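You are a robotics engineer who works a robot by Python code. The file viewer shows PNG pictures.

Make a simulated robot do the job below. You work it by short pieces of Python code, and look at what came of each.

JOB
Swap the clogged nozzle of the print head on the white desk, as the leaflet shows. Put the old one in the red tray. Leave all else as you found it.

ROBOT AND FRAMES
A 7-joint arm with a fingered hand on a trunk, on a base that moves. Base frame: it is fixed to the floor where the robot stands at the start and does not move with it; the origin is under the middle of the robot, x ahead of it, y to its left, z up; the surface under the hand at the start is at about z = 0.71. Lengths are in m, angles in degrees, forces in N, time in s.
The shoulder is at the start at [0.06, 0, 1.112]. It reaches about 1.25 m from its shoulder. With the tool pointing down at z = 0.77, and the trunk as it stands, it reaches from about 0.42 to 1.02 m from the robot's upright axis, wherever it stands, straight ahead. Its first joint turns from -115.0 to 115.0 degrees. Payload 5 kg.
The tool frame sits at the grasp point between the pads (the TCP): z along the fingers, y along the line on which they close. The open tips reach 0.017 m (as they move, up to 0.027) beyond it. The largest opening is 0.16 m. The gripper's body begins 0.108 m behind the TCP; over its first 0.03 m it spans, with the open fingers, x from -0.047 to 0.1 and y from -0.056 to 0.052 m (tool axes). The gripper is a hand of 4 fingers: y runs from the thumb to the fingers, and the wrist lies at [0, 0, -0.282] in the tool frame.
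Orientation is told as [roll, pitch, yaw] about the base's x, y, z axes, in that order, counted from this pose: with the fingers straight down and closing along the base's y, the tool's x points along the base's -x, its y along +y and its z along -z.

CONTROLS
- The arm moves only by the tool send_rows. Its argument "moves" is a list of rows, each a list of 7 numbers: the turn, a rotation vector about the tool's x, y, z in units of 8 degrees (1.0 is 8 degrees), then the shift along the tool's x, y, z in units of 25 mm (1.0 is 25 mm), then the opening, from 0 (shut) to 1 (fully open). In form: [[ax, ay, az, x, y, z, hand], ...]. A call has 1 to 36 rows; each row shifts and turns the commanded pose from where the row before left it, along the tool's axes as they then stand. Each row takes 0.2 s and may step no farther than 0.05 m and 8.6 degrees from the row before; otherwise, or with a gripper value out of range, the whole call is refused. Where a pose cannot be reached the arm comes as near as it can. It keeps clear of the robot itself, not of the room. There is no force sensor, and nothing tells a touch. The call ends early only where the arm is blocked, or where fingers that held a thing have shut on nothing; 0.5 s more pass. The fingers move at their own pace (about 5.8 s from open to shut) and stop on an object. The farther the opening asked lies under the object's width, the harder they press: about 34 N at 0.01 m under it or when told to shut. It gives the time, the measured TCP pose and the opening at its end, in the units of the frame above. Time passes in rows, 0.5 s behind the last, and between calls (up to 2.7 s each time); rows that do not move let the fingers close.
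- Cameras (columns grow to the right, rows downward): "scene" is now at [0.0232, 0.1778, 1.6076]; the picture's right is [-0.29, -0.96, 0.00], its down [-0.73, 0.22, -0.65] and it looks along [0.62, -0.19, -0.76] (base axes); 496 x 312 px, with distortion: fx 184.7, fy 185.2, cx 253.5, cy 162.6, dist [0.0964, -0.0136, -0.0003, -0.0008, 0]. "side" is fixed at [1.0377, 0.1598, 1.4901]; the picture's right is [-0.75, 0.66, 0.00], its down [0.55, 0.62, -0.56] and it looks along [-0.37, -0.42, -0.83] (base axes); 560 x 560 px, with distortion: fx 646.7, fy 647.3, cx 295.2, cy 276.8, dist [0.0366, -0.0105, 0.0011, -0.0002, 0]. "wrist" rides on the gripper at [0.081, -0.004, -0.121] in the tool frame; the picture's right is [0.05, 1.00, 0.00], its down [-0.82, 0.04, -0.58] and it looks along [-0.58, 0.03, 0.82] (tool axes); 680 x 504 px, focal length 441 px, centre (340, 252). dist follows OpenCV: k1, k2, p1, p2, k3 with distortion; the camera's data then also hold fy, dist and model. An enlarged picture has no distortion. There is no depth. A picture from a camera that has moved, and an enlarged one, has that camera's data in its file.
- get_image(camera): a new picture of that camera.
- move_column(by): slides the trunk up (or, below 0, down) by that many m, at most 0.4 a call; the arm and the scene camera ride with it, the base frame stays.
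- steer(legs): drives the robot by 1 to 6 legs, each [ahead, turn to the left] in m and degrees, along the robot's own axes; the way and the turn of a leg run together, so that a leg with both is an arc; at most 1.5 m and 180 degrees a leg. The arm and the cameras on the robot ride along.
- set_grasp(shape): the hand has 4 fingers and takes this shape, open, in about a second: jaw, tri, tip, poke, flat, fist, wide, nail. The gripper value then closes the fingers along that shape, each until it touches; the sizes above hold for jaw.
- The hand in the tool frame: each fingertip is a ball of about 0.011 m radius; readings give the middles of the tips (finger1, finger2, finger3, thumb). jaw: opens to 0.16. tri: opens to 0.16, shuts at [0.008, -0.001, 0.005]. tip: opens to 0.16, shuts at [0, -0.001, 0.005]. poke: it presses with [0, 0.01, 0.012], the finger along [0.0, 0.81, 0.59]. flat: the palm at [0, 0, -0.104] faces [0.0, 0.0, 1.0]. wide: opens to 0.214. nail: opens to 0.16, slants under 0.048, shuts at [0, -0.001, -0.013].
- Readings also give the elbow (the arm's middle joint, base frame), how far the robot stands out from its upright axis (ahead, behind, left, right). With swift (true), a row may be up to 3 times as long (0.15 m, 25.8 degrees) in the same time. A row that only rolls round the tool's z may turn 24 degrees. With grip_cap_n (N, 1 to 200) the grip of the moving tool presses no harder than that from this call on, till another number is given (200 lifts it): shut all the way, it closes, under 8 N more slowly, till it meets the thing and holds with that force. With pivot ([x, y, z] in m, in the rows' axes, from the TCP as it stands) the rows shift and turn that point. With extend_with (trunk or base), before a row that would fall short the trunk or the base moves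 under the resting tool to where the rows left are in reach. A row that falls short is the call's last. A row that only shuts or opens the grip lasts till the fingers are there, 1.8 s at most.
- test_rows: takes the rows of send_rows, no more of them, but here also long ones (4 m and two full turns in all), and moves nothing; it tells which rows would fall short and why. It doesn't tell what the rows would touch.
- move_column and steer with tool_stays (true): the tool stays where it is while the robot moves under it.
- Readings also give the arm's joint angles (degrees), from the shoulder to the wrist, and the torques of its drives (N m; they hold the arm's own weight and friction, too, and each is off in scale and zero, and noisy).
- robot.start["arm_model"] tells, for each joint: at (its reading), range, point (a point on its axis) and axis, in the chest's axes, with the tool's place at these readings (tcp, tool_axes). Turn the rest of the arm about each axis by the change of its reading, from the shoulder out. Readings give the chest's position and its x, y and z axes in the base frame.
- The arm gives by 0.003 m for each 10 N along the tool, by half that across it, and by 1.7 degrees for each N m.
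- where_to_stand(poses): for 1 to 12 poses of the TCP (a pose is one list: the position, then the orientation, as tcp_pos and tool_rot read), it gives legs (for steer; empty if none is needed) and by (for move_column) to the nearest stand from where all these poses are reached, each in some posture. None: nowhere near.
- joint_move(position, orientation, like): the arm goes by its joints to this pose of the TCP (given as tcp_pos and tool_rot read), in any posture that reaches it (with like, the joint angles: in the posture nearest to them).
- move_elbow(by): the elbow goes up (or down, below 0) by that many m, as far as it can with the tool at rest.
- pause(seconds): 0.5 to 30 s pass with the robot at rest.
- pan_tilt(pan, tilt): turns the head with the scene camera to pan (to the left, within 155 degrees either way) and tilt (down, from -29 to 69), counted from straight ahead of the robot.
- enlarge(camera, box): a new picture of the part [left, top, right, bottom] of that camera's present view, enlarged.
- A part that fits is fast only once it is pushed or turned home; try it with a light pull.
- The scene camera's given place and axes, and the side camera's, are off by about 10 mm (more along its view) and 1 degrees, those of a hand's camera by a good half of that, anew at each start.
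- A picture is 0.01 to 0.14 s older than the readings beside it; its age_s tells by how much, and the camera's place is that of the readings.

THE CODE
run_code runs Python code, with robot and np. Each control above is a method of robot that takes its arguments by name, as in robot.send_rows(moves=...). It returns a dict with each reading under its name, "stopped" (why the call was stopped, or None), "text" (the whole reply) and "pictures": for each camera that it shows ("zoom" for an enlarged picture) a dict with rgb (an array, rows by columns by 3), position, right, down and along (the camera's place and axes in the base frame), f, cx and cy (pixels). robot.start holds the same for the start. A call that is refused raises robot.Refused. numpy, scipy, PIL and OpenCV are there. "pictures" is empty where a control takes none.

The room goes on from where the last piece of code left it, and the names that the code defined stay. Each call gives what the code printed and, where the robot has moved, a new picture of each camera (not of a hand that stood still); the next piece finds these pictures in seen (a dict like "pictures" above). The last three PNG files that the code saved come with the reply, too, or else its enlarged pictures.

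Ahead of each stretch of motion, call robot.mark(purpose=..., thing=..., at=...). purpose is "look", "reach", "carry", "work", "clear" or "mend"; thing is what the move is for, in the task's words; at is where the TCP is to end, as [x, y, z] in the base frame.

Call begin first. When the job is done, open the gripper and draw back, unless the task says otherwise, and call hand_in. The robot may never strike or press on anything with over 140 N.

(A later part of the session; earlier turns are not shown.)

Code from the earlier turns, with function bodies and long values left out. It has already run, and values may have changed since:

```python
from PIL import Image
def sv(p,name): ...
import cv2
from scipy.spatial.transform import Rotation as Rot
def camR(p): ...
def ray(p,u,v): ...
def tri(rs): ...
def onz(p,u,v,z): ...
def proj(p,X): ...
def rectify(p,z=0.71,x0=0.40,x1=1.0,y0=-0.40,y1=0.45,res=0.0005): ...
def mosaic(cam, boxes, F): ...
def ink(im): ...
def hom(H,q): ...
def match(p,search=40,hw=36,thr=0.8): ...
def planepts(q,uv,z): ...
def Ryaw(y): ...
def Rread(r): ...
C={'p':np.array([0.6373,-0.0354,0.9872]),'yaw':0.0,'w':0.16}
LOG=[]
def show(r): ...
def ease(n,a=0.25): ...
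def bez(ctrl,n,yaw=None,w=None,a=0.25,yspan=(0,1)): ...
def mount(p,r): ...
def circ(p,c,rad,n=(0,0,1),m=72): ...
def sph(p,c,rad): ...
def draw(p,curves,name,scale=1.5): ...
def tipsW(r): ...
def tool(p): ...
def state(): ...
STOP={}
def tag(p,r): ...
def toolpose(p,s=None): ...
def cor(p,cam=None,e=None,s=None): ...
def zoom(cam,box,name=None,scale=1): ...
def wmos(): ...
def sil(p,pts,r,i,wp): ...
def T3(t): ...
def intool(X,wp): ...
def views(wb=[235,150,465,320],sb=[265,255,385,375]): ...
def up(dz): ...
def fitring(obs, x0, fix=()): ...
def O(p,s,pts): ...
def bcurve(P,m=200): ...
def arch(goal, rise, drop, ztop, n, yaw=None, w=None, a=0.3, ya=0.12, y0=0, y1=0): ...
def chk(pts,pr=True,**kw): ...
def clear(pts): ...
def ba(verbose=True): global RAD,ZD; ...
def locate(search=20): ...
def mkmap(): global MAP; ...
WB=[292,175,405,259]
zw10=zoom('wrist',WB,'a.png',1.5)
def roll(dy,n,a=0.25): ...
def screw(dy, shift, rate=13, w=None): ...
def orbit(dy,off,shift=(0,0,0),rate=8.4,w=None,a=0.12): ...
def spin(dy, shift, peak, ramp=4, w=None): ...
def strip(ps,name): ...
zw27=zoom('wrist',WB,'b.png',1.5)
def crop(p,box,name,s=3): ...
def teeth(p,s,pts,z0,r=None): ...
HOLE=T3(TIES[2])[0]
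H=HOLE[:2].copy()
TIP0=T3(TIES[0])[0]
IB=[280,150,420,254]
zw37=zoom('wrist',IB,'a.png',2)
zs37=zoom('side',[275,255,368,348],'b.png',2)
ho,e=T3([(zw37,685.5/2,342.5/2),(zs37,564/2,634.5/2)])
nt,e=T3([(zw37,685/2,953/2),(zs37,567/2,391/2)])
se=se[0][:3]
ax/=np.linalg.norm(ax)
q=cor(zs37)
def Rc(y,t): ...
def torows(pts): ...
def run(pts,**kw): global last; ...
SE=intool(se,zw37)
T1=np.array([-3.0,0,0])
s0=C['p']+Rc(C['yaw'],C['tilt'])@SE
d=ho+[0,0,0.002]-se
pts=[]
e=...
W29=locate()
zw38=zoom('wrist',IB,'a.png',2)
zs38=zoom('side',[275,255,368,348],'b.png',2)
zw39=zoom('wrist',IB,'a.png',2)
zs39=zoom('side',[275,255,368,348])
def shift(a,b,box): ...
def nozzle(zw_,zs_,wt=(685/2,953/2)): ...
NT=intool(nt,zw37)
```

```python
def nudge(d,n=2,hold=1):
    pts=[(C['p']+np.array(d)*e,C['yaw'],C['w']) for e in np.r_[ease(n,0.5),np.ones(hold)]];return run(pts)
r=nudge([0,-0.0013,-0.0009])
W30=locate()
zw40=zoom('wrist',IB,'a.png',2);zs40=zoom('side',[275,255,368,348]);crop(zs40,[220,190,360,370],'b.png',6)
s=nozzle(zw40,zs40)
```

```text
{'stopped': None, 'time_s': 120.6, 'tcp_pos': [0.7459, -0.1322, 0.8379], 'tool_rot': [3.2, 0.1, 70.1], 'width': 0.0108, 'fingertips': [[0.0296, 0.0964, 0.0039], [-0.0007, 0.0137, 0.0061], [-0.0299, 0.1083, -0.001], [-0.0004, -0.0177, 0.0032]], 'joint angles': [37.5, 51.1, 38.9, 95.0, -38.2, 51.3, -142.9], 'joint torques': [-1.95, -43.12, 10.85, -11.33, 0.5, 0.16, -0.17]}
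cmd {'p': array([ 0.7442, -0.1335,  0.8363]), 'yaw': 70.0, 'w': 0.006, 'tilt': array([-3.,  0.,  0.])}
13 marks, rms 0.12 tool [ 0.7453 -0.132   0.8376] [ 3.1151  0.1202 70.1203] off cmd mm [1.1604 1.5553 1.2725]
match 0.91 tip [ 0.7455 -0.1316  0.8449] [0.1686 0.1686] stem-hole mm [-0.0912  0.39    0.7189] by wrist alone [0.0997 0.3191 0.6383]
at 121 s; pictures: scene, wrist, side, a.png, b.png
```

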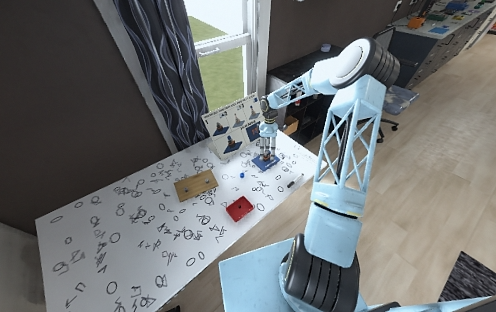

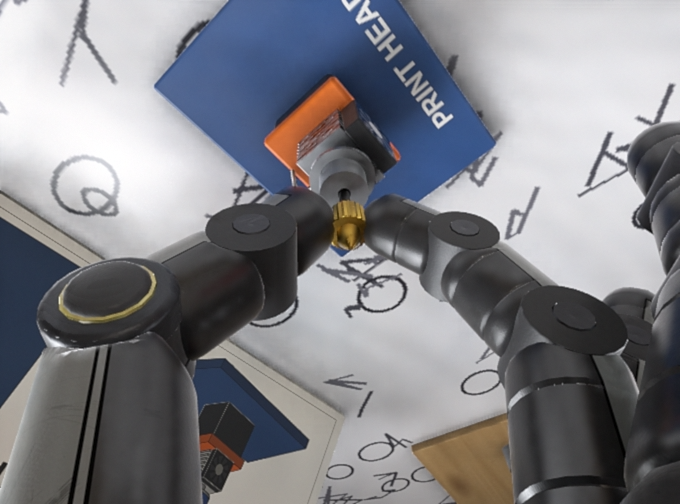

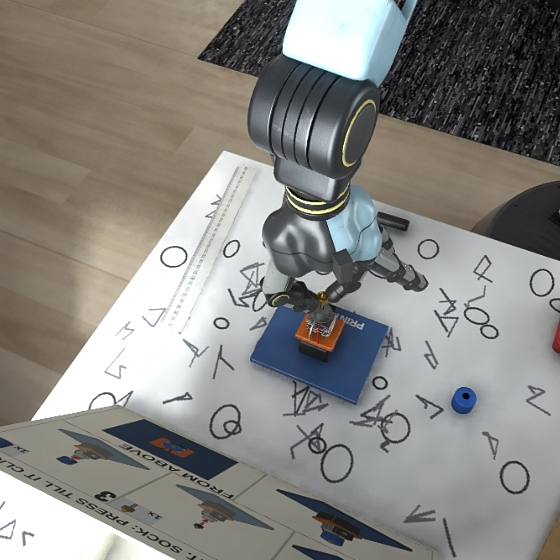

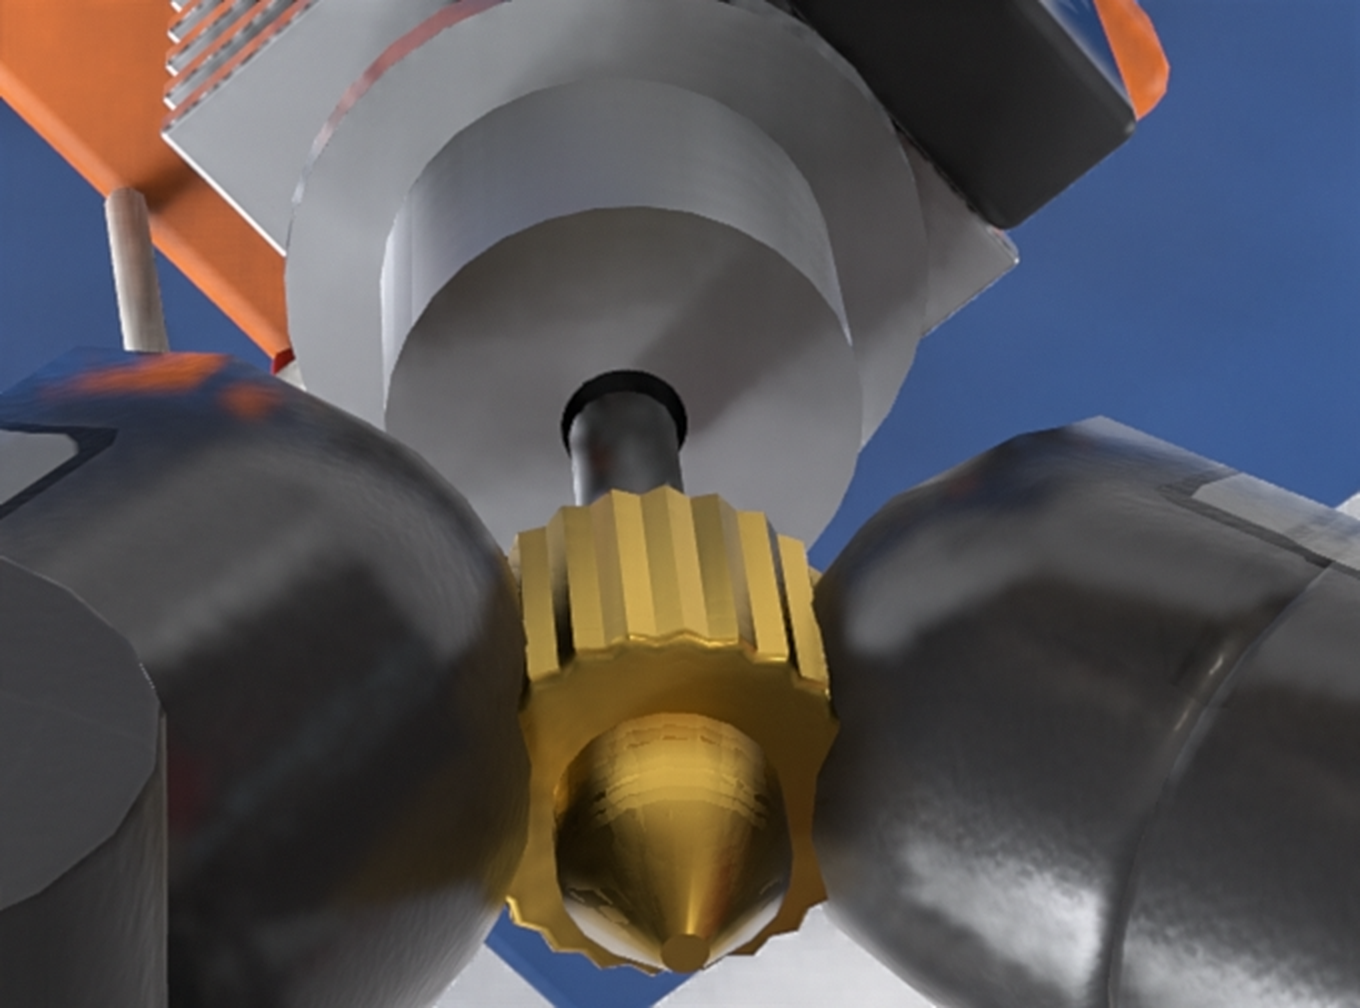

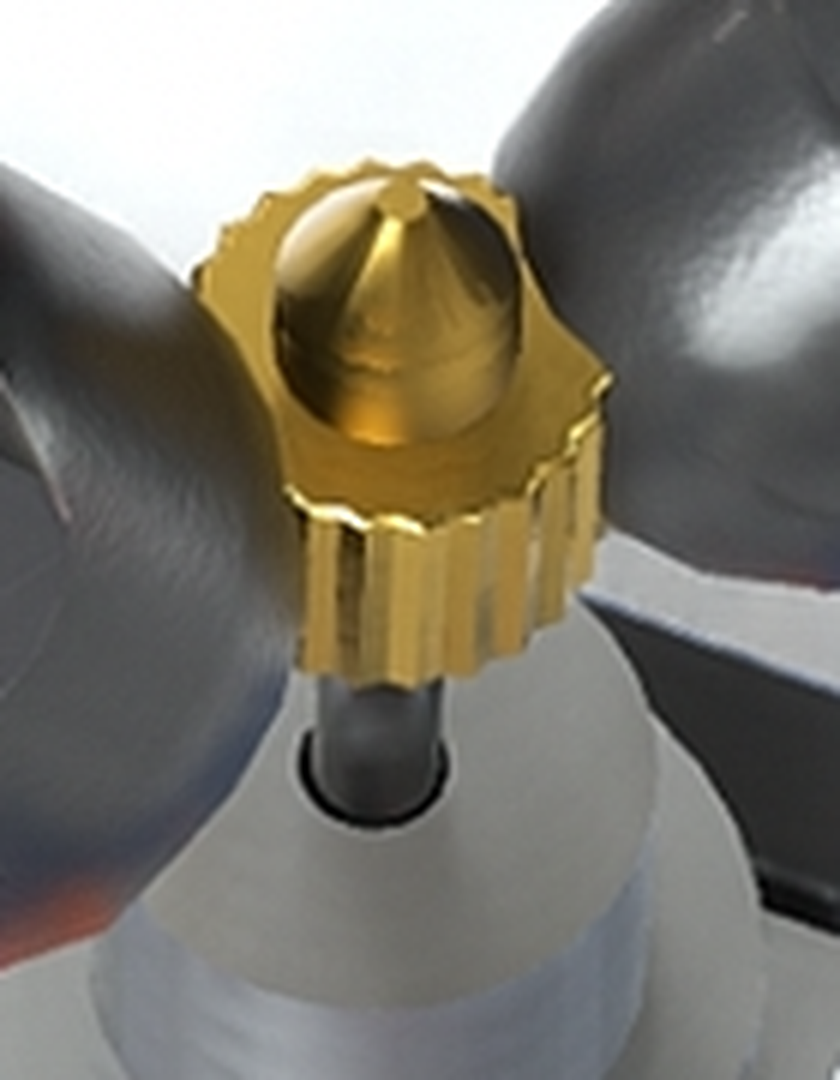

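```python
p0=C['p'].copy()
r=run([(p0+[0,-0.0003,-z],C['yaw'],C['w']) for z in(0.0003,0.0009,0.0018,0.003)])
W31=locate();zw41=zoom('wrist',IB);zs41=zoom('side',[275,255,368,348]);s=nozzle(zw41,zs41)
sf,m=shift(zw40,zw41,[270,300,400,490]);print('in hand',sf,m)
if s[2]-HOLE[2]<-0.0015 and np.abs(sf).max()<6:
    dz=0.8307-(s[2]+0.0355)
    r=run(bez([up(dz)],7,a=0.3))
    W32=locate();zw41=zoom('wrist',IB);zs41=zoom('side',[275,255,368,348]);s=nozzle(zw41,zs41)
    print('in hand',shift(zw40,zw41,[270,300,400,490]))
zw42=zoom('wrist',WB,'a.png',1.5);crop(zs41,[220,210,360,390],'b.png',6);
```

```text
{'stopped': None, 'time_s': 121.8, 'tcp_pos': [0.744, -0.1334, 0.8361], 'tool_rot': [3.2, 0.1, 70.1], 'width': 0.0108, 'fingertips': [[0.0296, 0.0964, 0.0039], [-0.0007, 0.0137, 0.0061], [-0.0299, 0.1083, -0.001], [-0.0004, -0.0177, 0.0032]], 'joint angles': [37.5, 51.3, 38.8, 95.0, -38.3, 51.1, -143.0], 'joint torques': [-1.35, -42.8, 9.83, -11.21, 0.46, 0.08, -0.19]}
cmd {'p': array([ 0.7442, -0.1338,  0.8333]), 'yaw': 70.0, 'w': 0.006, 'tilt': array([-3.,  0.,  0.])}
13 marks, rms 0.111 tool [ 0.7451 -0.133   0.835 ] [ 3.1038  0.114  70.1346] off cmd mm [0.8877 0.8205 1.7092]
match 0.91 tip [ 0.7452 -0.1328  0.8425] [0.1544 0.1544] stem-hole mm [-0.3627 -0.7425 -1.7153] by wrist alone [-0.1669 -0.7147 -1.9249]
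in hand [ 0.0329 -0.6444] 0.9331554770469666
{'stopped': None, 'time_s': 123.3, 'tcp_pos': [0.7444, -0.1309, 0.8235], 'tool_rot': [3.2, 0.1, 70.1], 'width': 0.0107, 'fingertips': [[0.0296, 0.0964, 0.0039], [-0.0007, 0.0137, 0.0061], [-0.0299, 0.1083, -0.001], [-0.0004, -0.0177, 0.0032]], 'joint angles': [37.1, 52.1, 38.2, 95.1, -38.8, 50.2, -142.6], 'joint torques': [-1.47, -43.42, 10.11, -10.58, 0.34, 0.35, 0.03]}
cmd {'p': array([ 0.7442, -0.1338,  0.8216]), 'yaw': 70.0, 'w': 0.006, 'tilt': array([-3.,  0.,  0.])}
11 marks, rms 0.071 tool [ 0.7451 -0.1323  0.8229] [ 3.0944  0.0884 70.1318] off cmd mm [0.9027 1.5548 1.3372]
match 0.88 tip [ 0.7451 -0.1321  0.8305] [0.1841 0.1841] stem-hole mm [ -0.3783  -0.0542 -13.709 ] by wrist alone [ -0.1431   0.0299 -14.0229]
in hand (array([0.481 , 1.0727], dtype=float32), 0.8765676617622375)
at 123 s; pictures: scene, wrist, side, a.png, b.png
```

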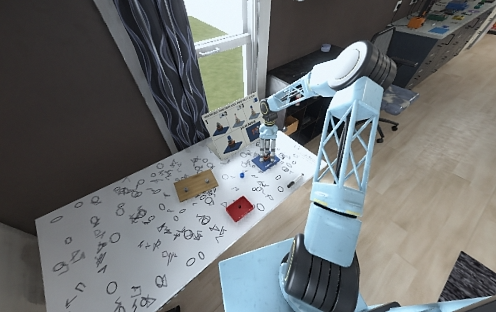

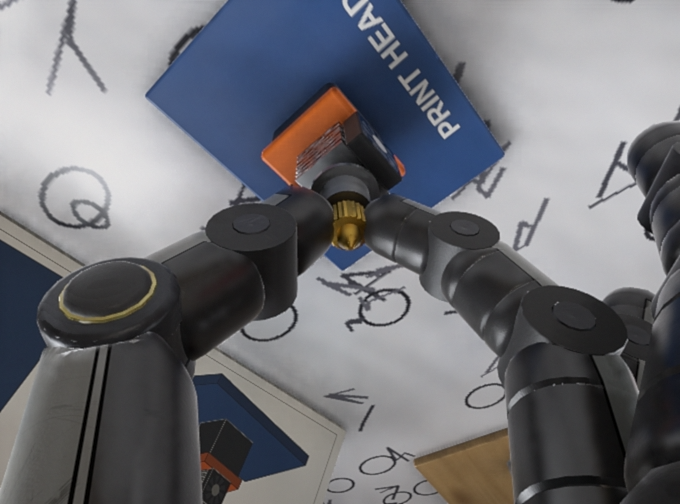

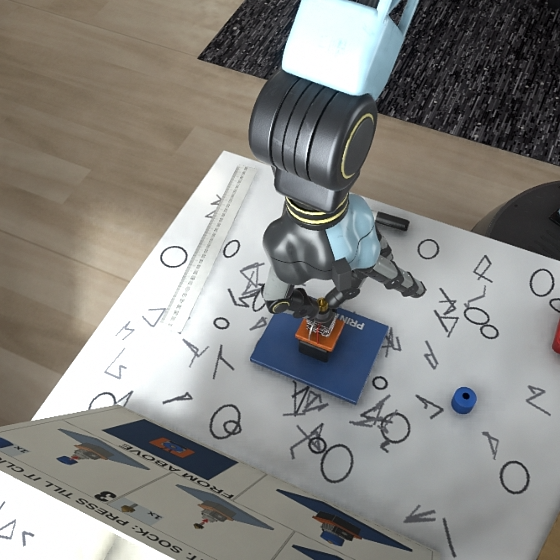

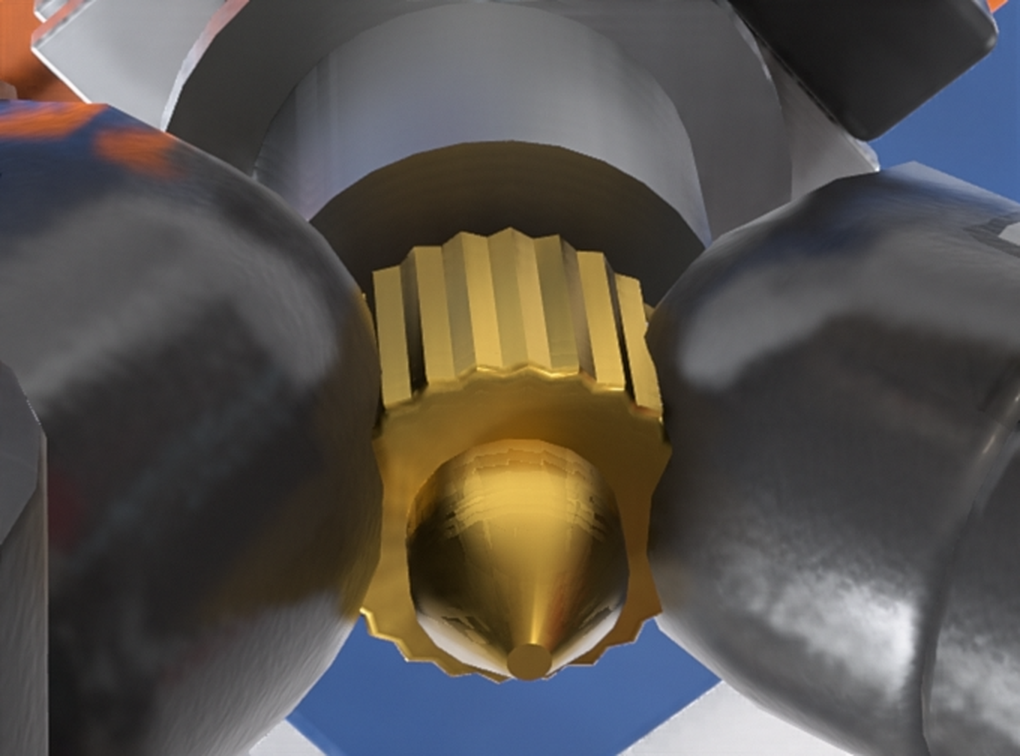

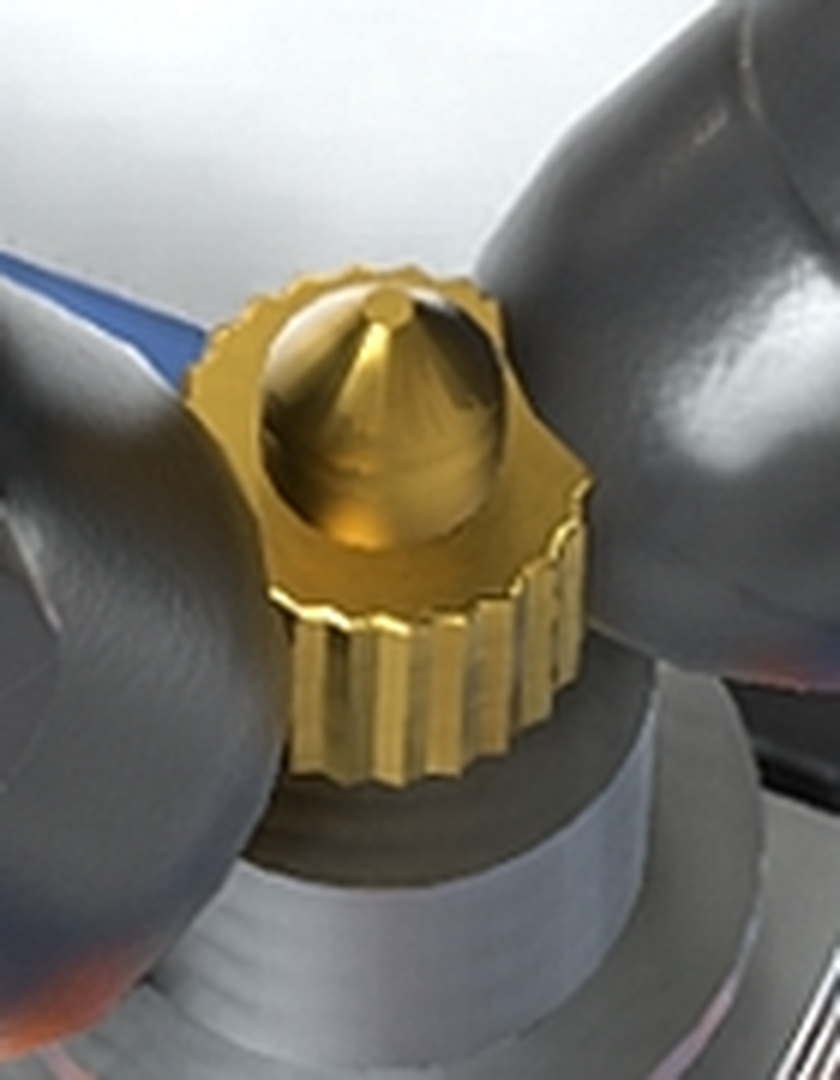

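```python
print([(l[1]['time_s'],l[1]['chest position'],l[1]['robot x, y, heading']) for l in LOG[-16:]])
def orbit(dy,off,shift=(0,0,0),rate=8.4,w=None,a=0.12,pre=(0,0,0)):
    n=int(np.ceil(abs(dy)/rate/(1-a)));off=np.array([off[0],off[1],0.]);c=C['p']+Ryaw(C['yaw'])@off
    return [(c+np.array(shift)*e+np.array(pre)*min(1,(i+1)/2)-Ryaw(C['yaw']+dy*e)@off,C['yaw']+dy*e,C['w'] if w is None else w) for i,e in enumerate(ease(n,a))]
robot.mark(purpose='work',thing='screw the new nozzle in',at=[H[0],H[1],0.822])
pts=orbit(-190,[-0.0003,-0.0001],[0.0002,0.0005,-0.0003],pre=[0,0,-0.001]);chk(pts,False)
r=run(pts)
W33=locate();print('axis in tool',intool([*H,0.816],W33))
zw43=zoom('wrist',WB,'b.png',1.5)
zs43=zoom('side',[275,275,368,368],'c.png',2)
def strip(ps,name):
    ims=[]
    for p in ps:
        a=np.asarray(p['rgb']).astype(np.float32)[60:180,300:380];a=(np.clip(a/200,0,1)**0.6*255).astype(np.uint8);ims.append(cv2.resize(a,None,fx=2.5,fy=6,interpolation=cv2.INTER_CUBIC))
    Image.fromarray(np.hstack(ims)).save(name)
strip([zw10,zw27,zw42,zw43],'a.png')
```

```text
[(82.6, [0.0008, 0.0004, 1.1122], [-0.0017, -0.0004, -0.2]), (89.6, [0.0003, 0.0006, 1.1126], [-0.0017, -0.0004, -0.2]), (91.4, [0.0004, 0.0005, 1.1125], [-0.0017, -0.0004, -0.2]), (96.3, [0.0003, 0.0006, 1.1126], [-0.0017, -0.0004, -0.2]), (99.2, [0.0003, 0.0005, 1.1126], [-0.0017, -0.0004, -0.2]), (103.5, [0.0003, 0.0004, 1.1126], [-0.0017, -0.0004, -0.2]), (104.7, [0.0001, 0.0007, 1.1127], [-0.0017, -0.0004, -0.2]), (106.4, [0.0002, 0.0007, 1.1126], [-0.0017, -0.0004, -0.2]), (110.2, [0.0002, 0.0009, 1.1126], [-0.0017, -0.0004, -0.2]), (111.4, [0.0002, 0.0008, 1.1126], [-0.0017, -0.0004, -0.2]), (112.9, [0.0002, 0.0008, 1.1126], [-0.0017, -0.0004, -0.2]), (118.7, [0.0006, -0.0002, 1.1115], [-0.0017, -0.0004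, -0.2]), (120.0, [0.0007, -0.0002, 1.1115], [-0.0017, -0.0004, -0.2]), (120.6, [0.0006, -0.0002, 1.1115], [-0.0017, -0.0004, -0.2]), (121.8, [0.0006, -0.0002, 1.1115], [-0.0017, -0.0004, -0.2]), (123.3, [0.0005, -0.0001, 1.1115], [-0.0017, -0.0004, -0.2])]
max turn 8.291142688 max step 0.0005070754469568625
every row is in reach
fingertips at the last pose, as now bent (base frame): [[0.843, -0.153, 0.823], [0.758, -0.139, 0.817], [0.824, -0.211, 0.829], [0.731, -0.123, 0.818]]
{'stopped': None, 'time_s': 128.7, 'tcp_pos': [0.7458, -0.1312, 0.8223], 'tool_rot': [3.1, -0.2, -119.9], 'width': 0.0107, 'fingertips': [[0.0296, 0.0964, 0.0039], [-0.0007, 0.0137, 0.0061], [-0.0299, 0.1083, -0.001], [-0.0004, -0.0177, 0.0032]], 'joint angles': [3.2, 43.5, -9.8, 100.0, 9.8, 34.5, 11.7], 'joint torques': [0.12, -42.08, -1.11, -11.98, 0.41, 0.09, -0.29]}
cmd {'p': array([ 0.7448, -0.1329,  0.8203]), 'yaw': -120.0, 'w': 0.006, 'tilt': array([-3.,  0.,  0.])}
9 marks, rms 0.183 tool [ 0.7462 -0.1318  0.8224] [   2.9152    0.0234 -119.5191] off cmd mm [1.3837 1.0983 2.086 ]
axis in tool [-0.0007 -0.0009  0.0064]
at 129 s; pictures: scene, wrist, side, b.png, c.png, a.png
```

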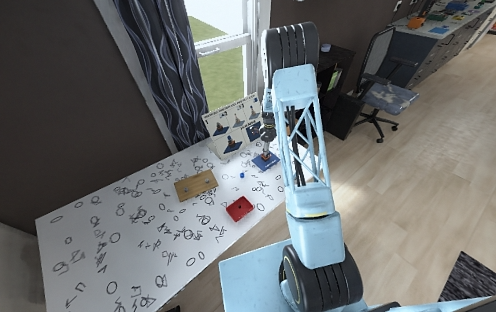

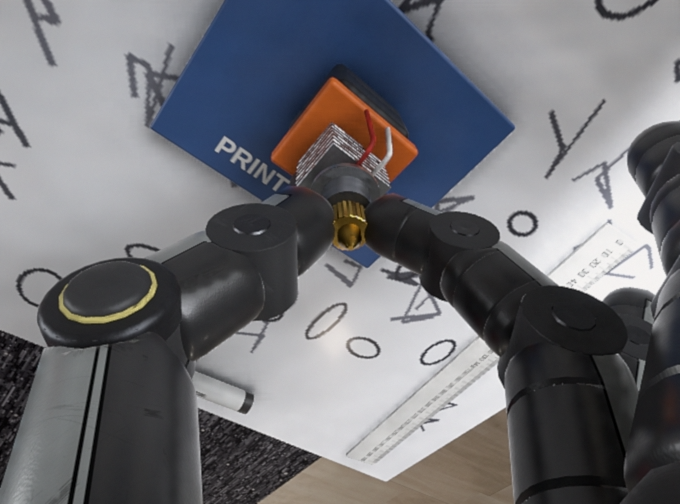

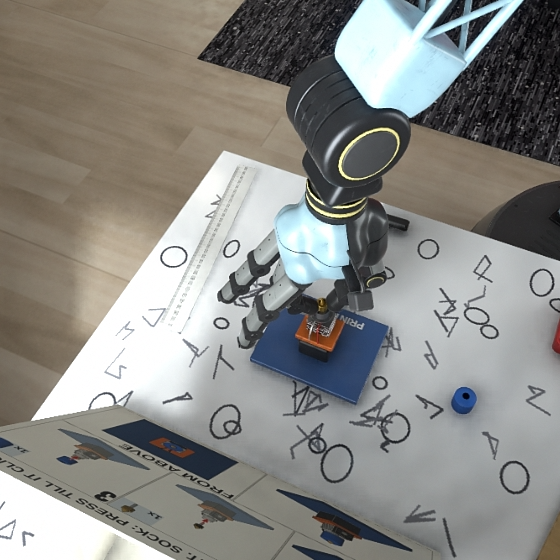

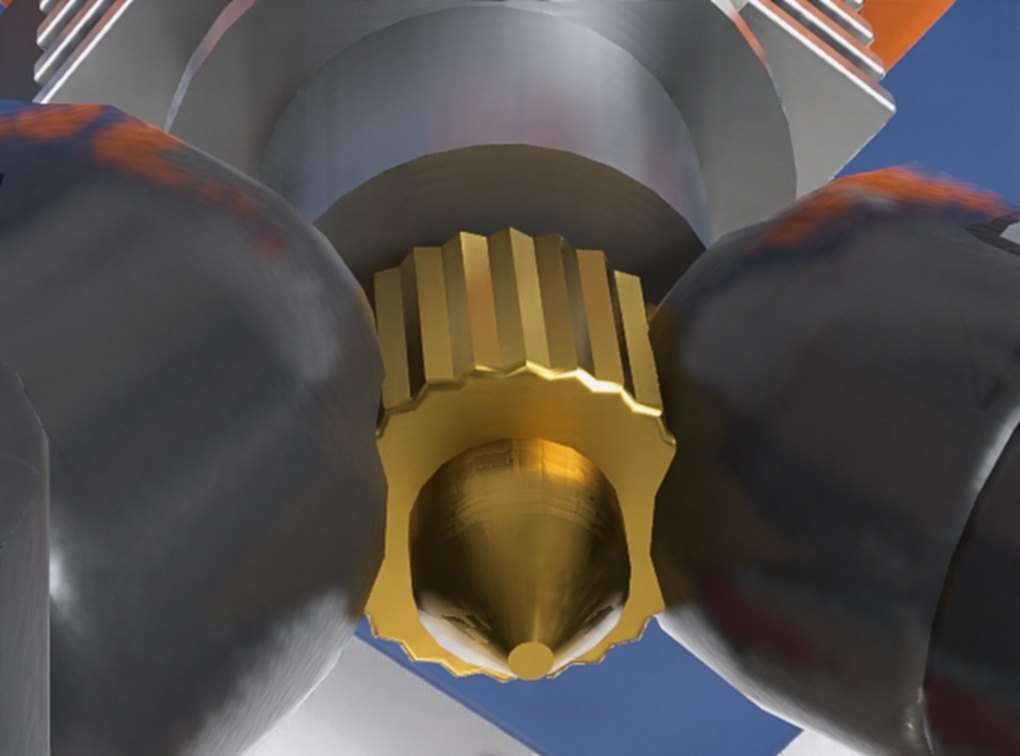

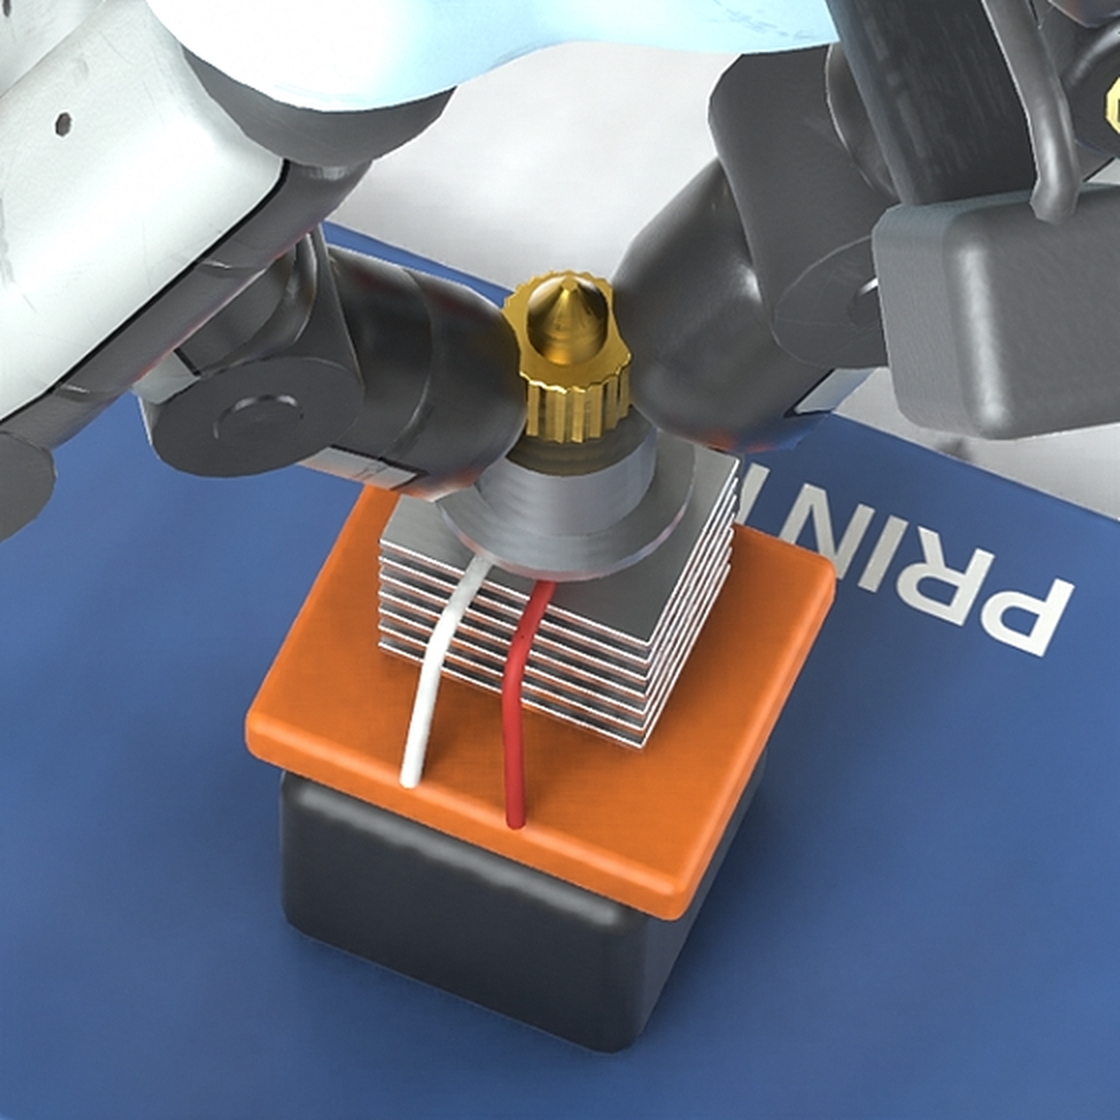

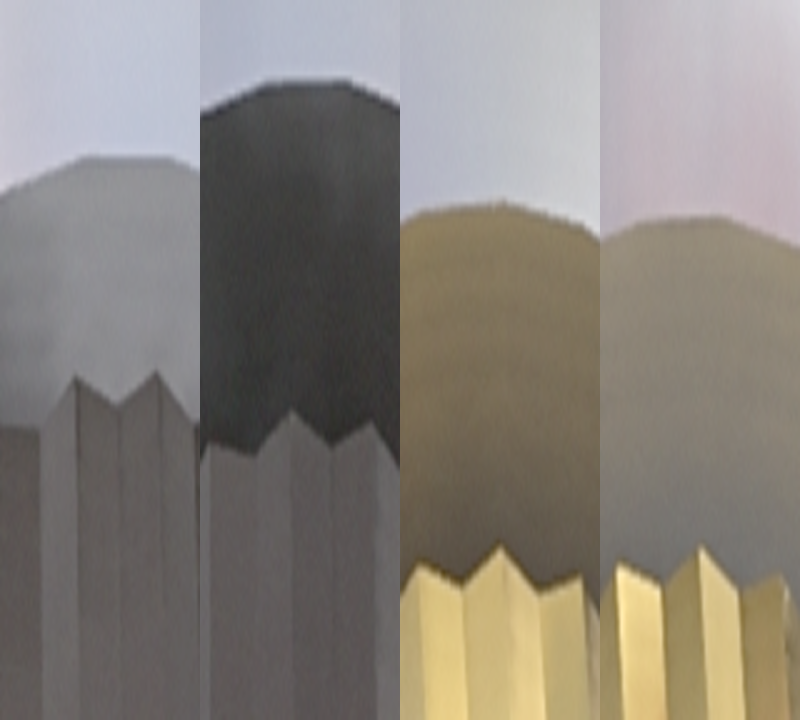

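```python
pts=orbit(-177,[-0.0003,-0.0001],[0,0,-0.0001]);chk(pts,False)
r=run(pts)
W34=locate();print('axis in tool',intool([*H,0.816],W34))
zw44=zoom('wrist',WB,'b.png',1.5)
strip([zw10,zw27,zw42,zw43,zw44],'a.png')
```

```text
max turn 8.367215512 max step 4.6444507643571274e-05
every row is in reach
fingertips at the last pose, as now bent (base frame): [[0.646, -0.115, 0.823], [0.732, -0.125, 0.817], [0.663, -0.056, 0.829], [0.76, -0.139, 0.818]]
{'stopped': None, 'time_s': 133.8, 'tcp_pos': [0.7456, -0.1322, 0.8222], 'tool_rot': [3.0, 0.3, 62.9], 'width': 0.0109, 'fingertips': [[0.0296, 0.0964, 0.0039], [-0.0007, 0.0137, 0.0061], [-0.0299, 0.1083, -0.001], [-0.0004, -0.0177, 0.0032]], 'joint angles': [-21.2, 57.1, -48.8, 95.1, 50.5, 56.1, 159.9], 'joint torques': [-4.63, -42.72, -8.72, -10.86, 1.19, 0.82, -0.15]}
cmd {'p': array([ 0.7443, -0.1333,  0.8202]), 'yaw': -297.0, 'w': 0.006, 'tilt': array([-3.,  0.,  0.])}
11 marks, rms 0.08 tool [ 0.7453 -0.1319  0.8225] [ 3.0297  0.133  63.2436] off cmd mm [0.9256 1.378  2.2691]
axis in tool [ 0.0001 -0.0005  0.0065]
at 134 s; pictures: scene, wrist, side, b.png, a.png
```

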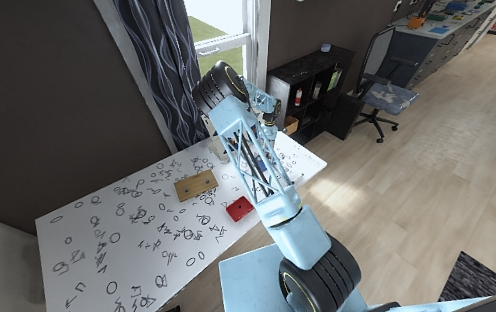

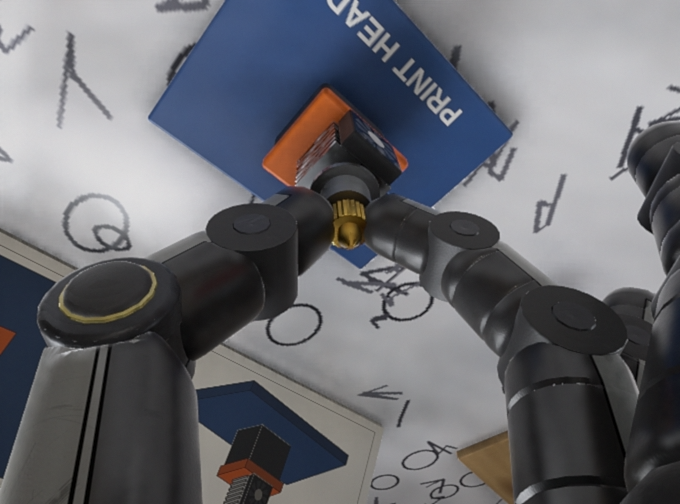

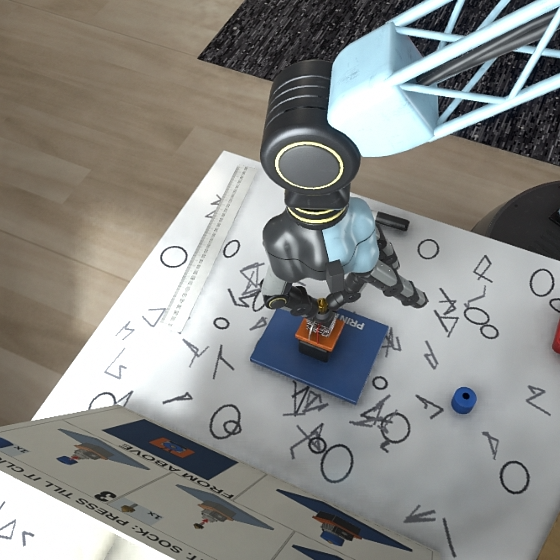

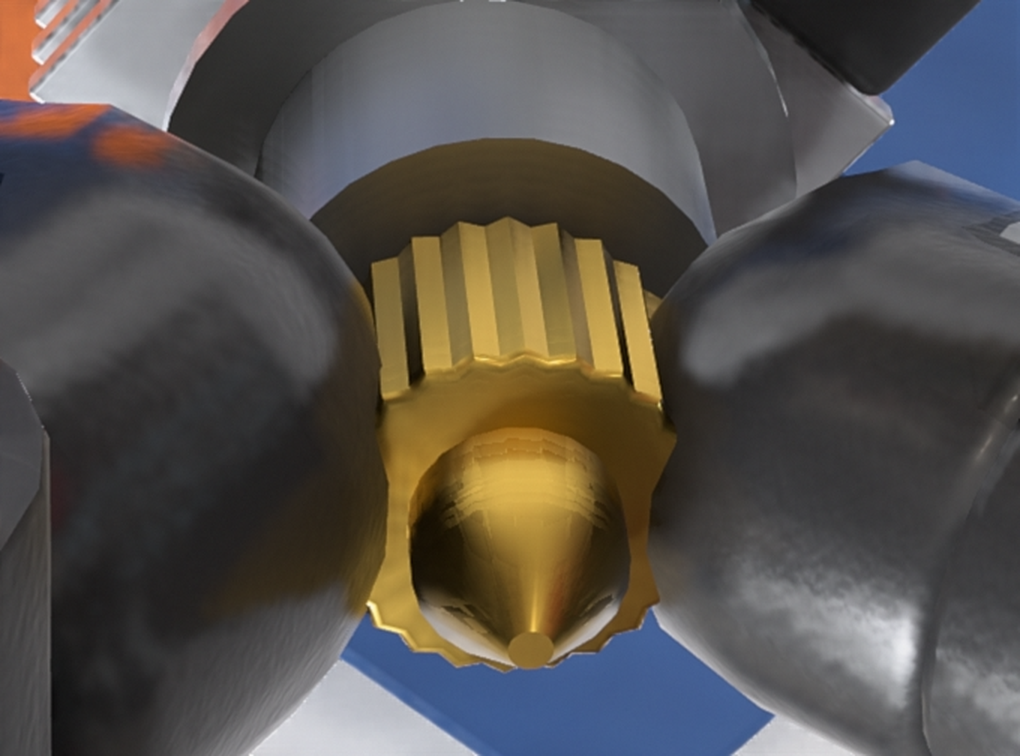

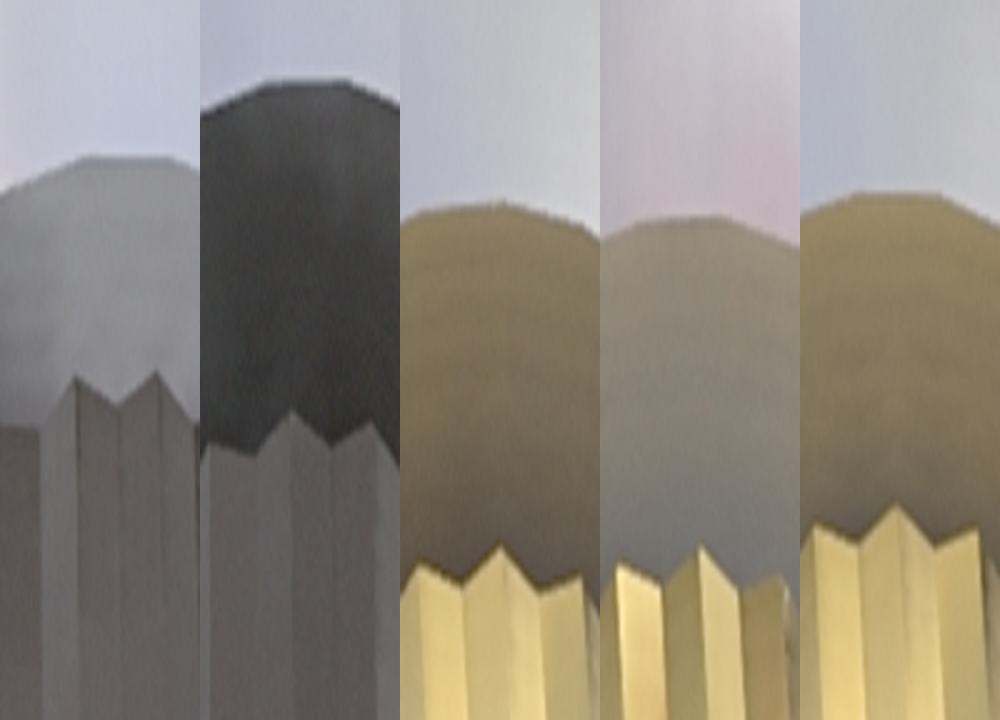

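```python
robot.mark(purpose='work',thing='screw the new nozzle in: wind the wrist back for the next stroke',at=[H[0],H[1],0.823])
g=np.array([0.7445,-0.1330,0.8220])
sp=spin(397,g-C['p'],22,4,w=0.028)
sp=[(q,y,w,T1*f) for (q,y,w),f in zip(sp,[0.67,0.25]+[0]*40)]
pts=[(C['p'].copy(),C['yaw'],0.028)]+sp;print(len(pts));chk(pts,False)
r=run(pts)
W35=locate();print('axis in tool',intool([*H,0.816],W35))
zw45=zoom('wrist',WB,'a.png',1.5);print(proj(cor(zw45),[*H,TIP0[2]+0.0021])*1.5)
```

```text
26
max turn 20.446153848 max step 0.0006085755285124955
every row is in reach
fingertips at the last pose, as now bent (base frame): [[0.656, -0.178, 0.82], [0.732, -0.134, 0.818], [0.634, -0.121, 0.825], [0.762, -0.128, 0.821]]
{'stopped': None, 'time_s': 140.5, 'tcp_pos': [0.7457, -0.1314, 0.8233], 'tool_rot': [0.4, 0.0, 100.1], 'width': 0.0294, 'fingertips': [[0.0302, 0.1241, -0.0153], [0.0002, 0.0254, 0.0052], [-0.0303, 0.1251, -0.0156], [0.0, -0.0274, 0.0049]], 'joint angles': [39.9, 52.8, 42.3, 97.5, -45.8, 48.8, -166.9], 'joint torques': [-1.64, -43.06, 11.27, -11.02, 0.35, 0.02, -0.12]}
cmd {'p': array([ 0.7445, -0.133 ,  0.822 ]), 'yaw': 99.99999999999983, 'w': 0.028, 'tilt': array([-0.,  0.,  0.])}
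16 marks, rms 0.116 tool [ 0.7458 -0.1313  0.8238] [ 0.2064  0.1483 99.9726] off cmd mm [1.2519 1.7332 1.8187]
axis in tool [0.0007 0.0005 0.0078]
[536.836  618.7112]
at 140 s; pictures: scene, wrist, side, a.png
```

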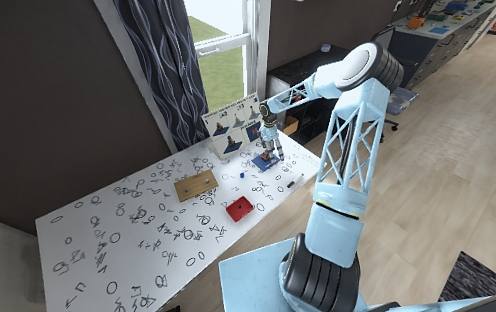

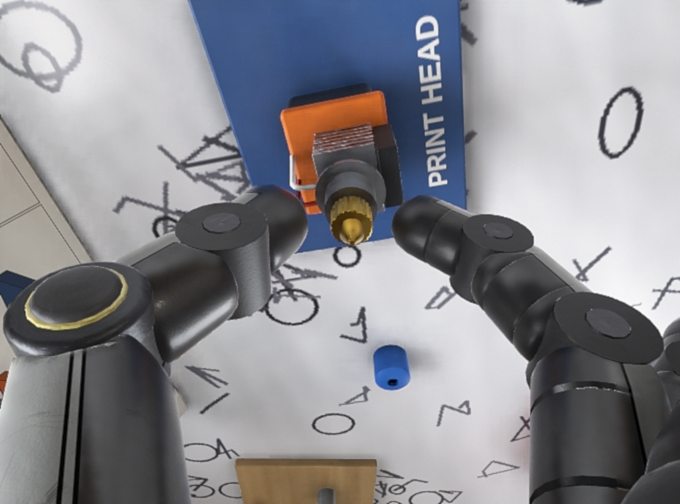

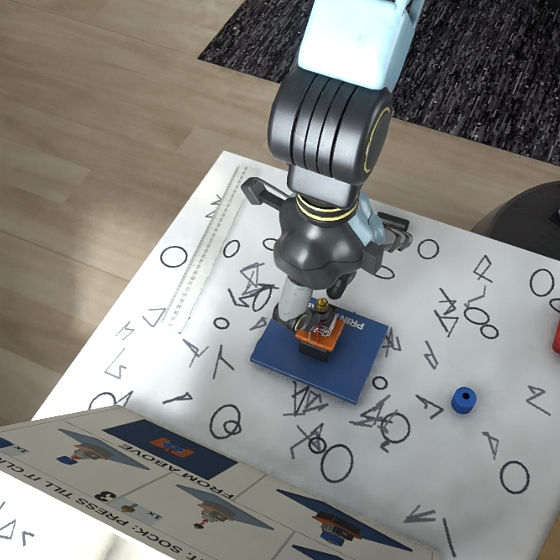

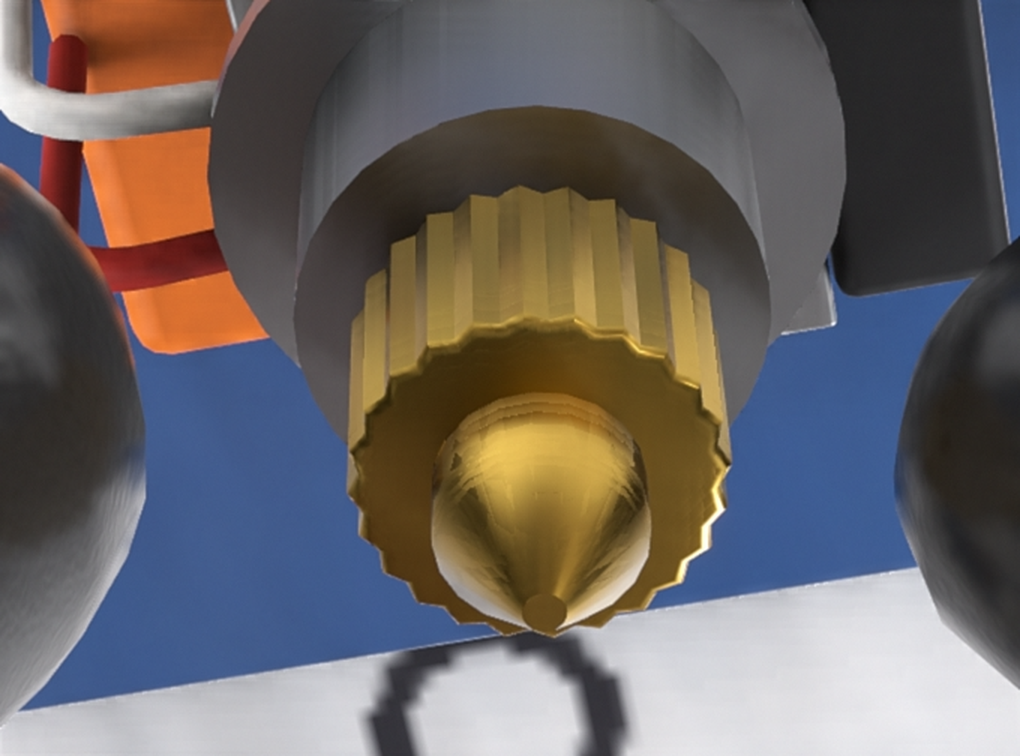

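```python
robot.mark(purpose='work',thing='screw the new nozzle in',at=[H[0],H[1],0.8225])
g=np.array([0.7442,-0.1336,0.8218])
r=run([(g,C['yaw'],0.020),(g,C['yaw'],0.006)],grip_cap_n=16)
zw46=zoom('wrist',WB,'b.png',1.5)
pts=spin(-397,[0.0001,0.0002,-0.0003],13,2);print(len(pts))
r=run(pts)
W36=locate();print('axis in tool',intool([*H,0.816],W36))
zw47=zoom('wrist',WB,'c.png',1.5)
strip([zw10,zw44,zw46,zw47],'a.png')
zsx=zoom('side',[275,275,368,368]);print('head shift px',shift(zs43,zsx,[120,340,300,520]))
```

```text
{'stopped': None, 'time_s': 142.4, 'tcp_pos': [0.7455, -0.1313, 0.8231], 'tool_rot': [0.4, 0.0, 100.0], 'width': 0.0151, 'fingertips': [[0.0301, 0.1109, -0.0034], [0.0001, 0.0141, 0.005], [-0.0295, 0.1101, -0.0037], [0.0006, -0.0169, 0.0036]], 'joint angles': [39.9, 52.8, 42.3, 97.5, -45.8, 48.8, -166.9], 'joint torques': [-1.96, -43.02, 10.91, -11.41, 0.36, -0.19, -0.09]}
cmd {'p': array([ 0.7442, -0.1336,  0.8218]), 'yaw': 99.99999999999983, 'w': 0.006, 'tilt': array([-0.,  0.,  0.])}
35
{'stopped': None, 'time_s': 149.9, 'tcp_pos': [0.7458, -0.1312, 0.823], 'tool_rot': [0.1, 0.0, 63.0], 'width': 0.014, 'fingertips': [[0.0297, 0.0935, 0.0045], [0.0001, 0.0141, 0.005], [-0.0305, 0.0958, 0.0055], [-0.0001, -0.0177, 0.0029]], 'joint angles': [-22.1, 55.8, -48.7, 97.6, 52.0, 52.1, 158.1], 'joint torques': [-2.14, -44.11, -11.2, -10.4, 0.48, 0.03, -0.08]}
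cmd {'p': array([ 0.7443, -0.1334,  0.8215]), 'yaw': -297.00000000000034, 'w': 0.006, 'tilt': array([-0.,  0.,  0.])}
10 marks, rms 0.125 tool [ 0.7454 -0.1313  0.8232] [ 0.0591 -0.0475 63.1137] off cmd mm [1.1093 2.1249 1.6597]
axis in tool [ 0.0007 -0.0003  0.0072]
head shift px (array([-0.0042,  0.0208], dtype=float32), 0.9968315362930298)
at 150 s; pictures: scene, wrist, side, b.png, c.png, a.png
```

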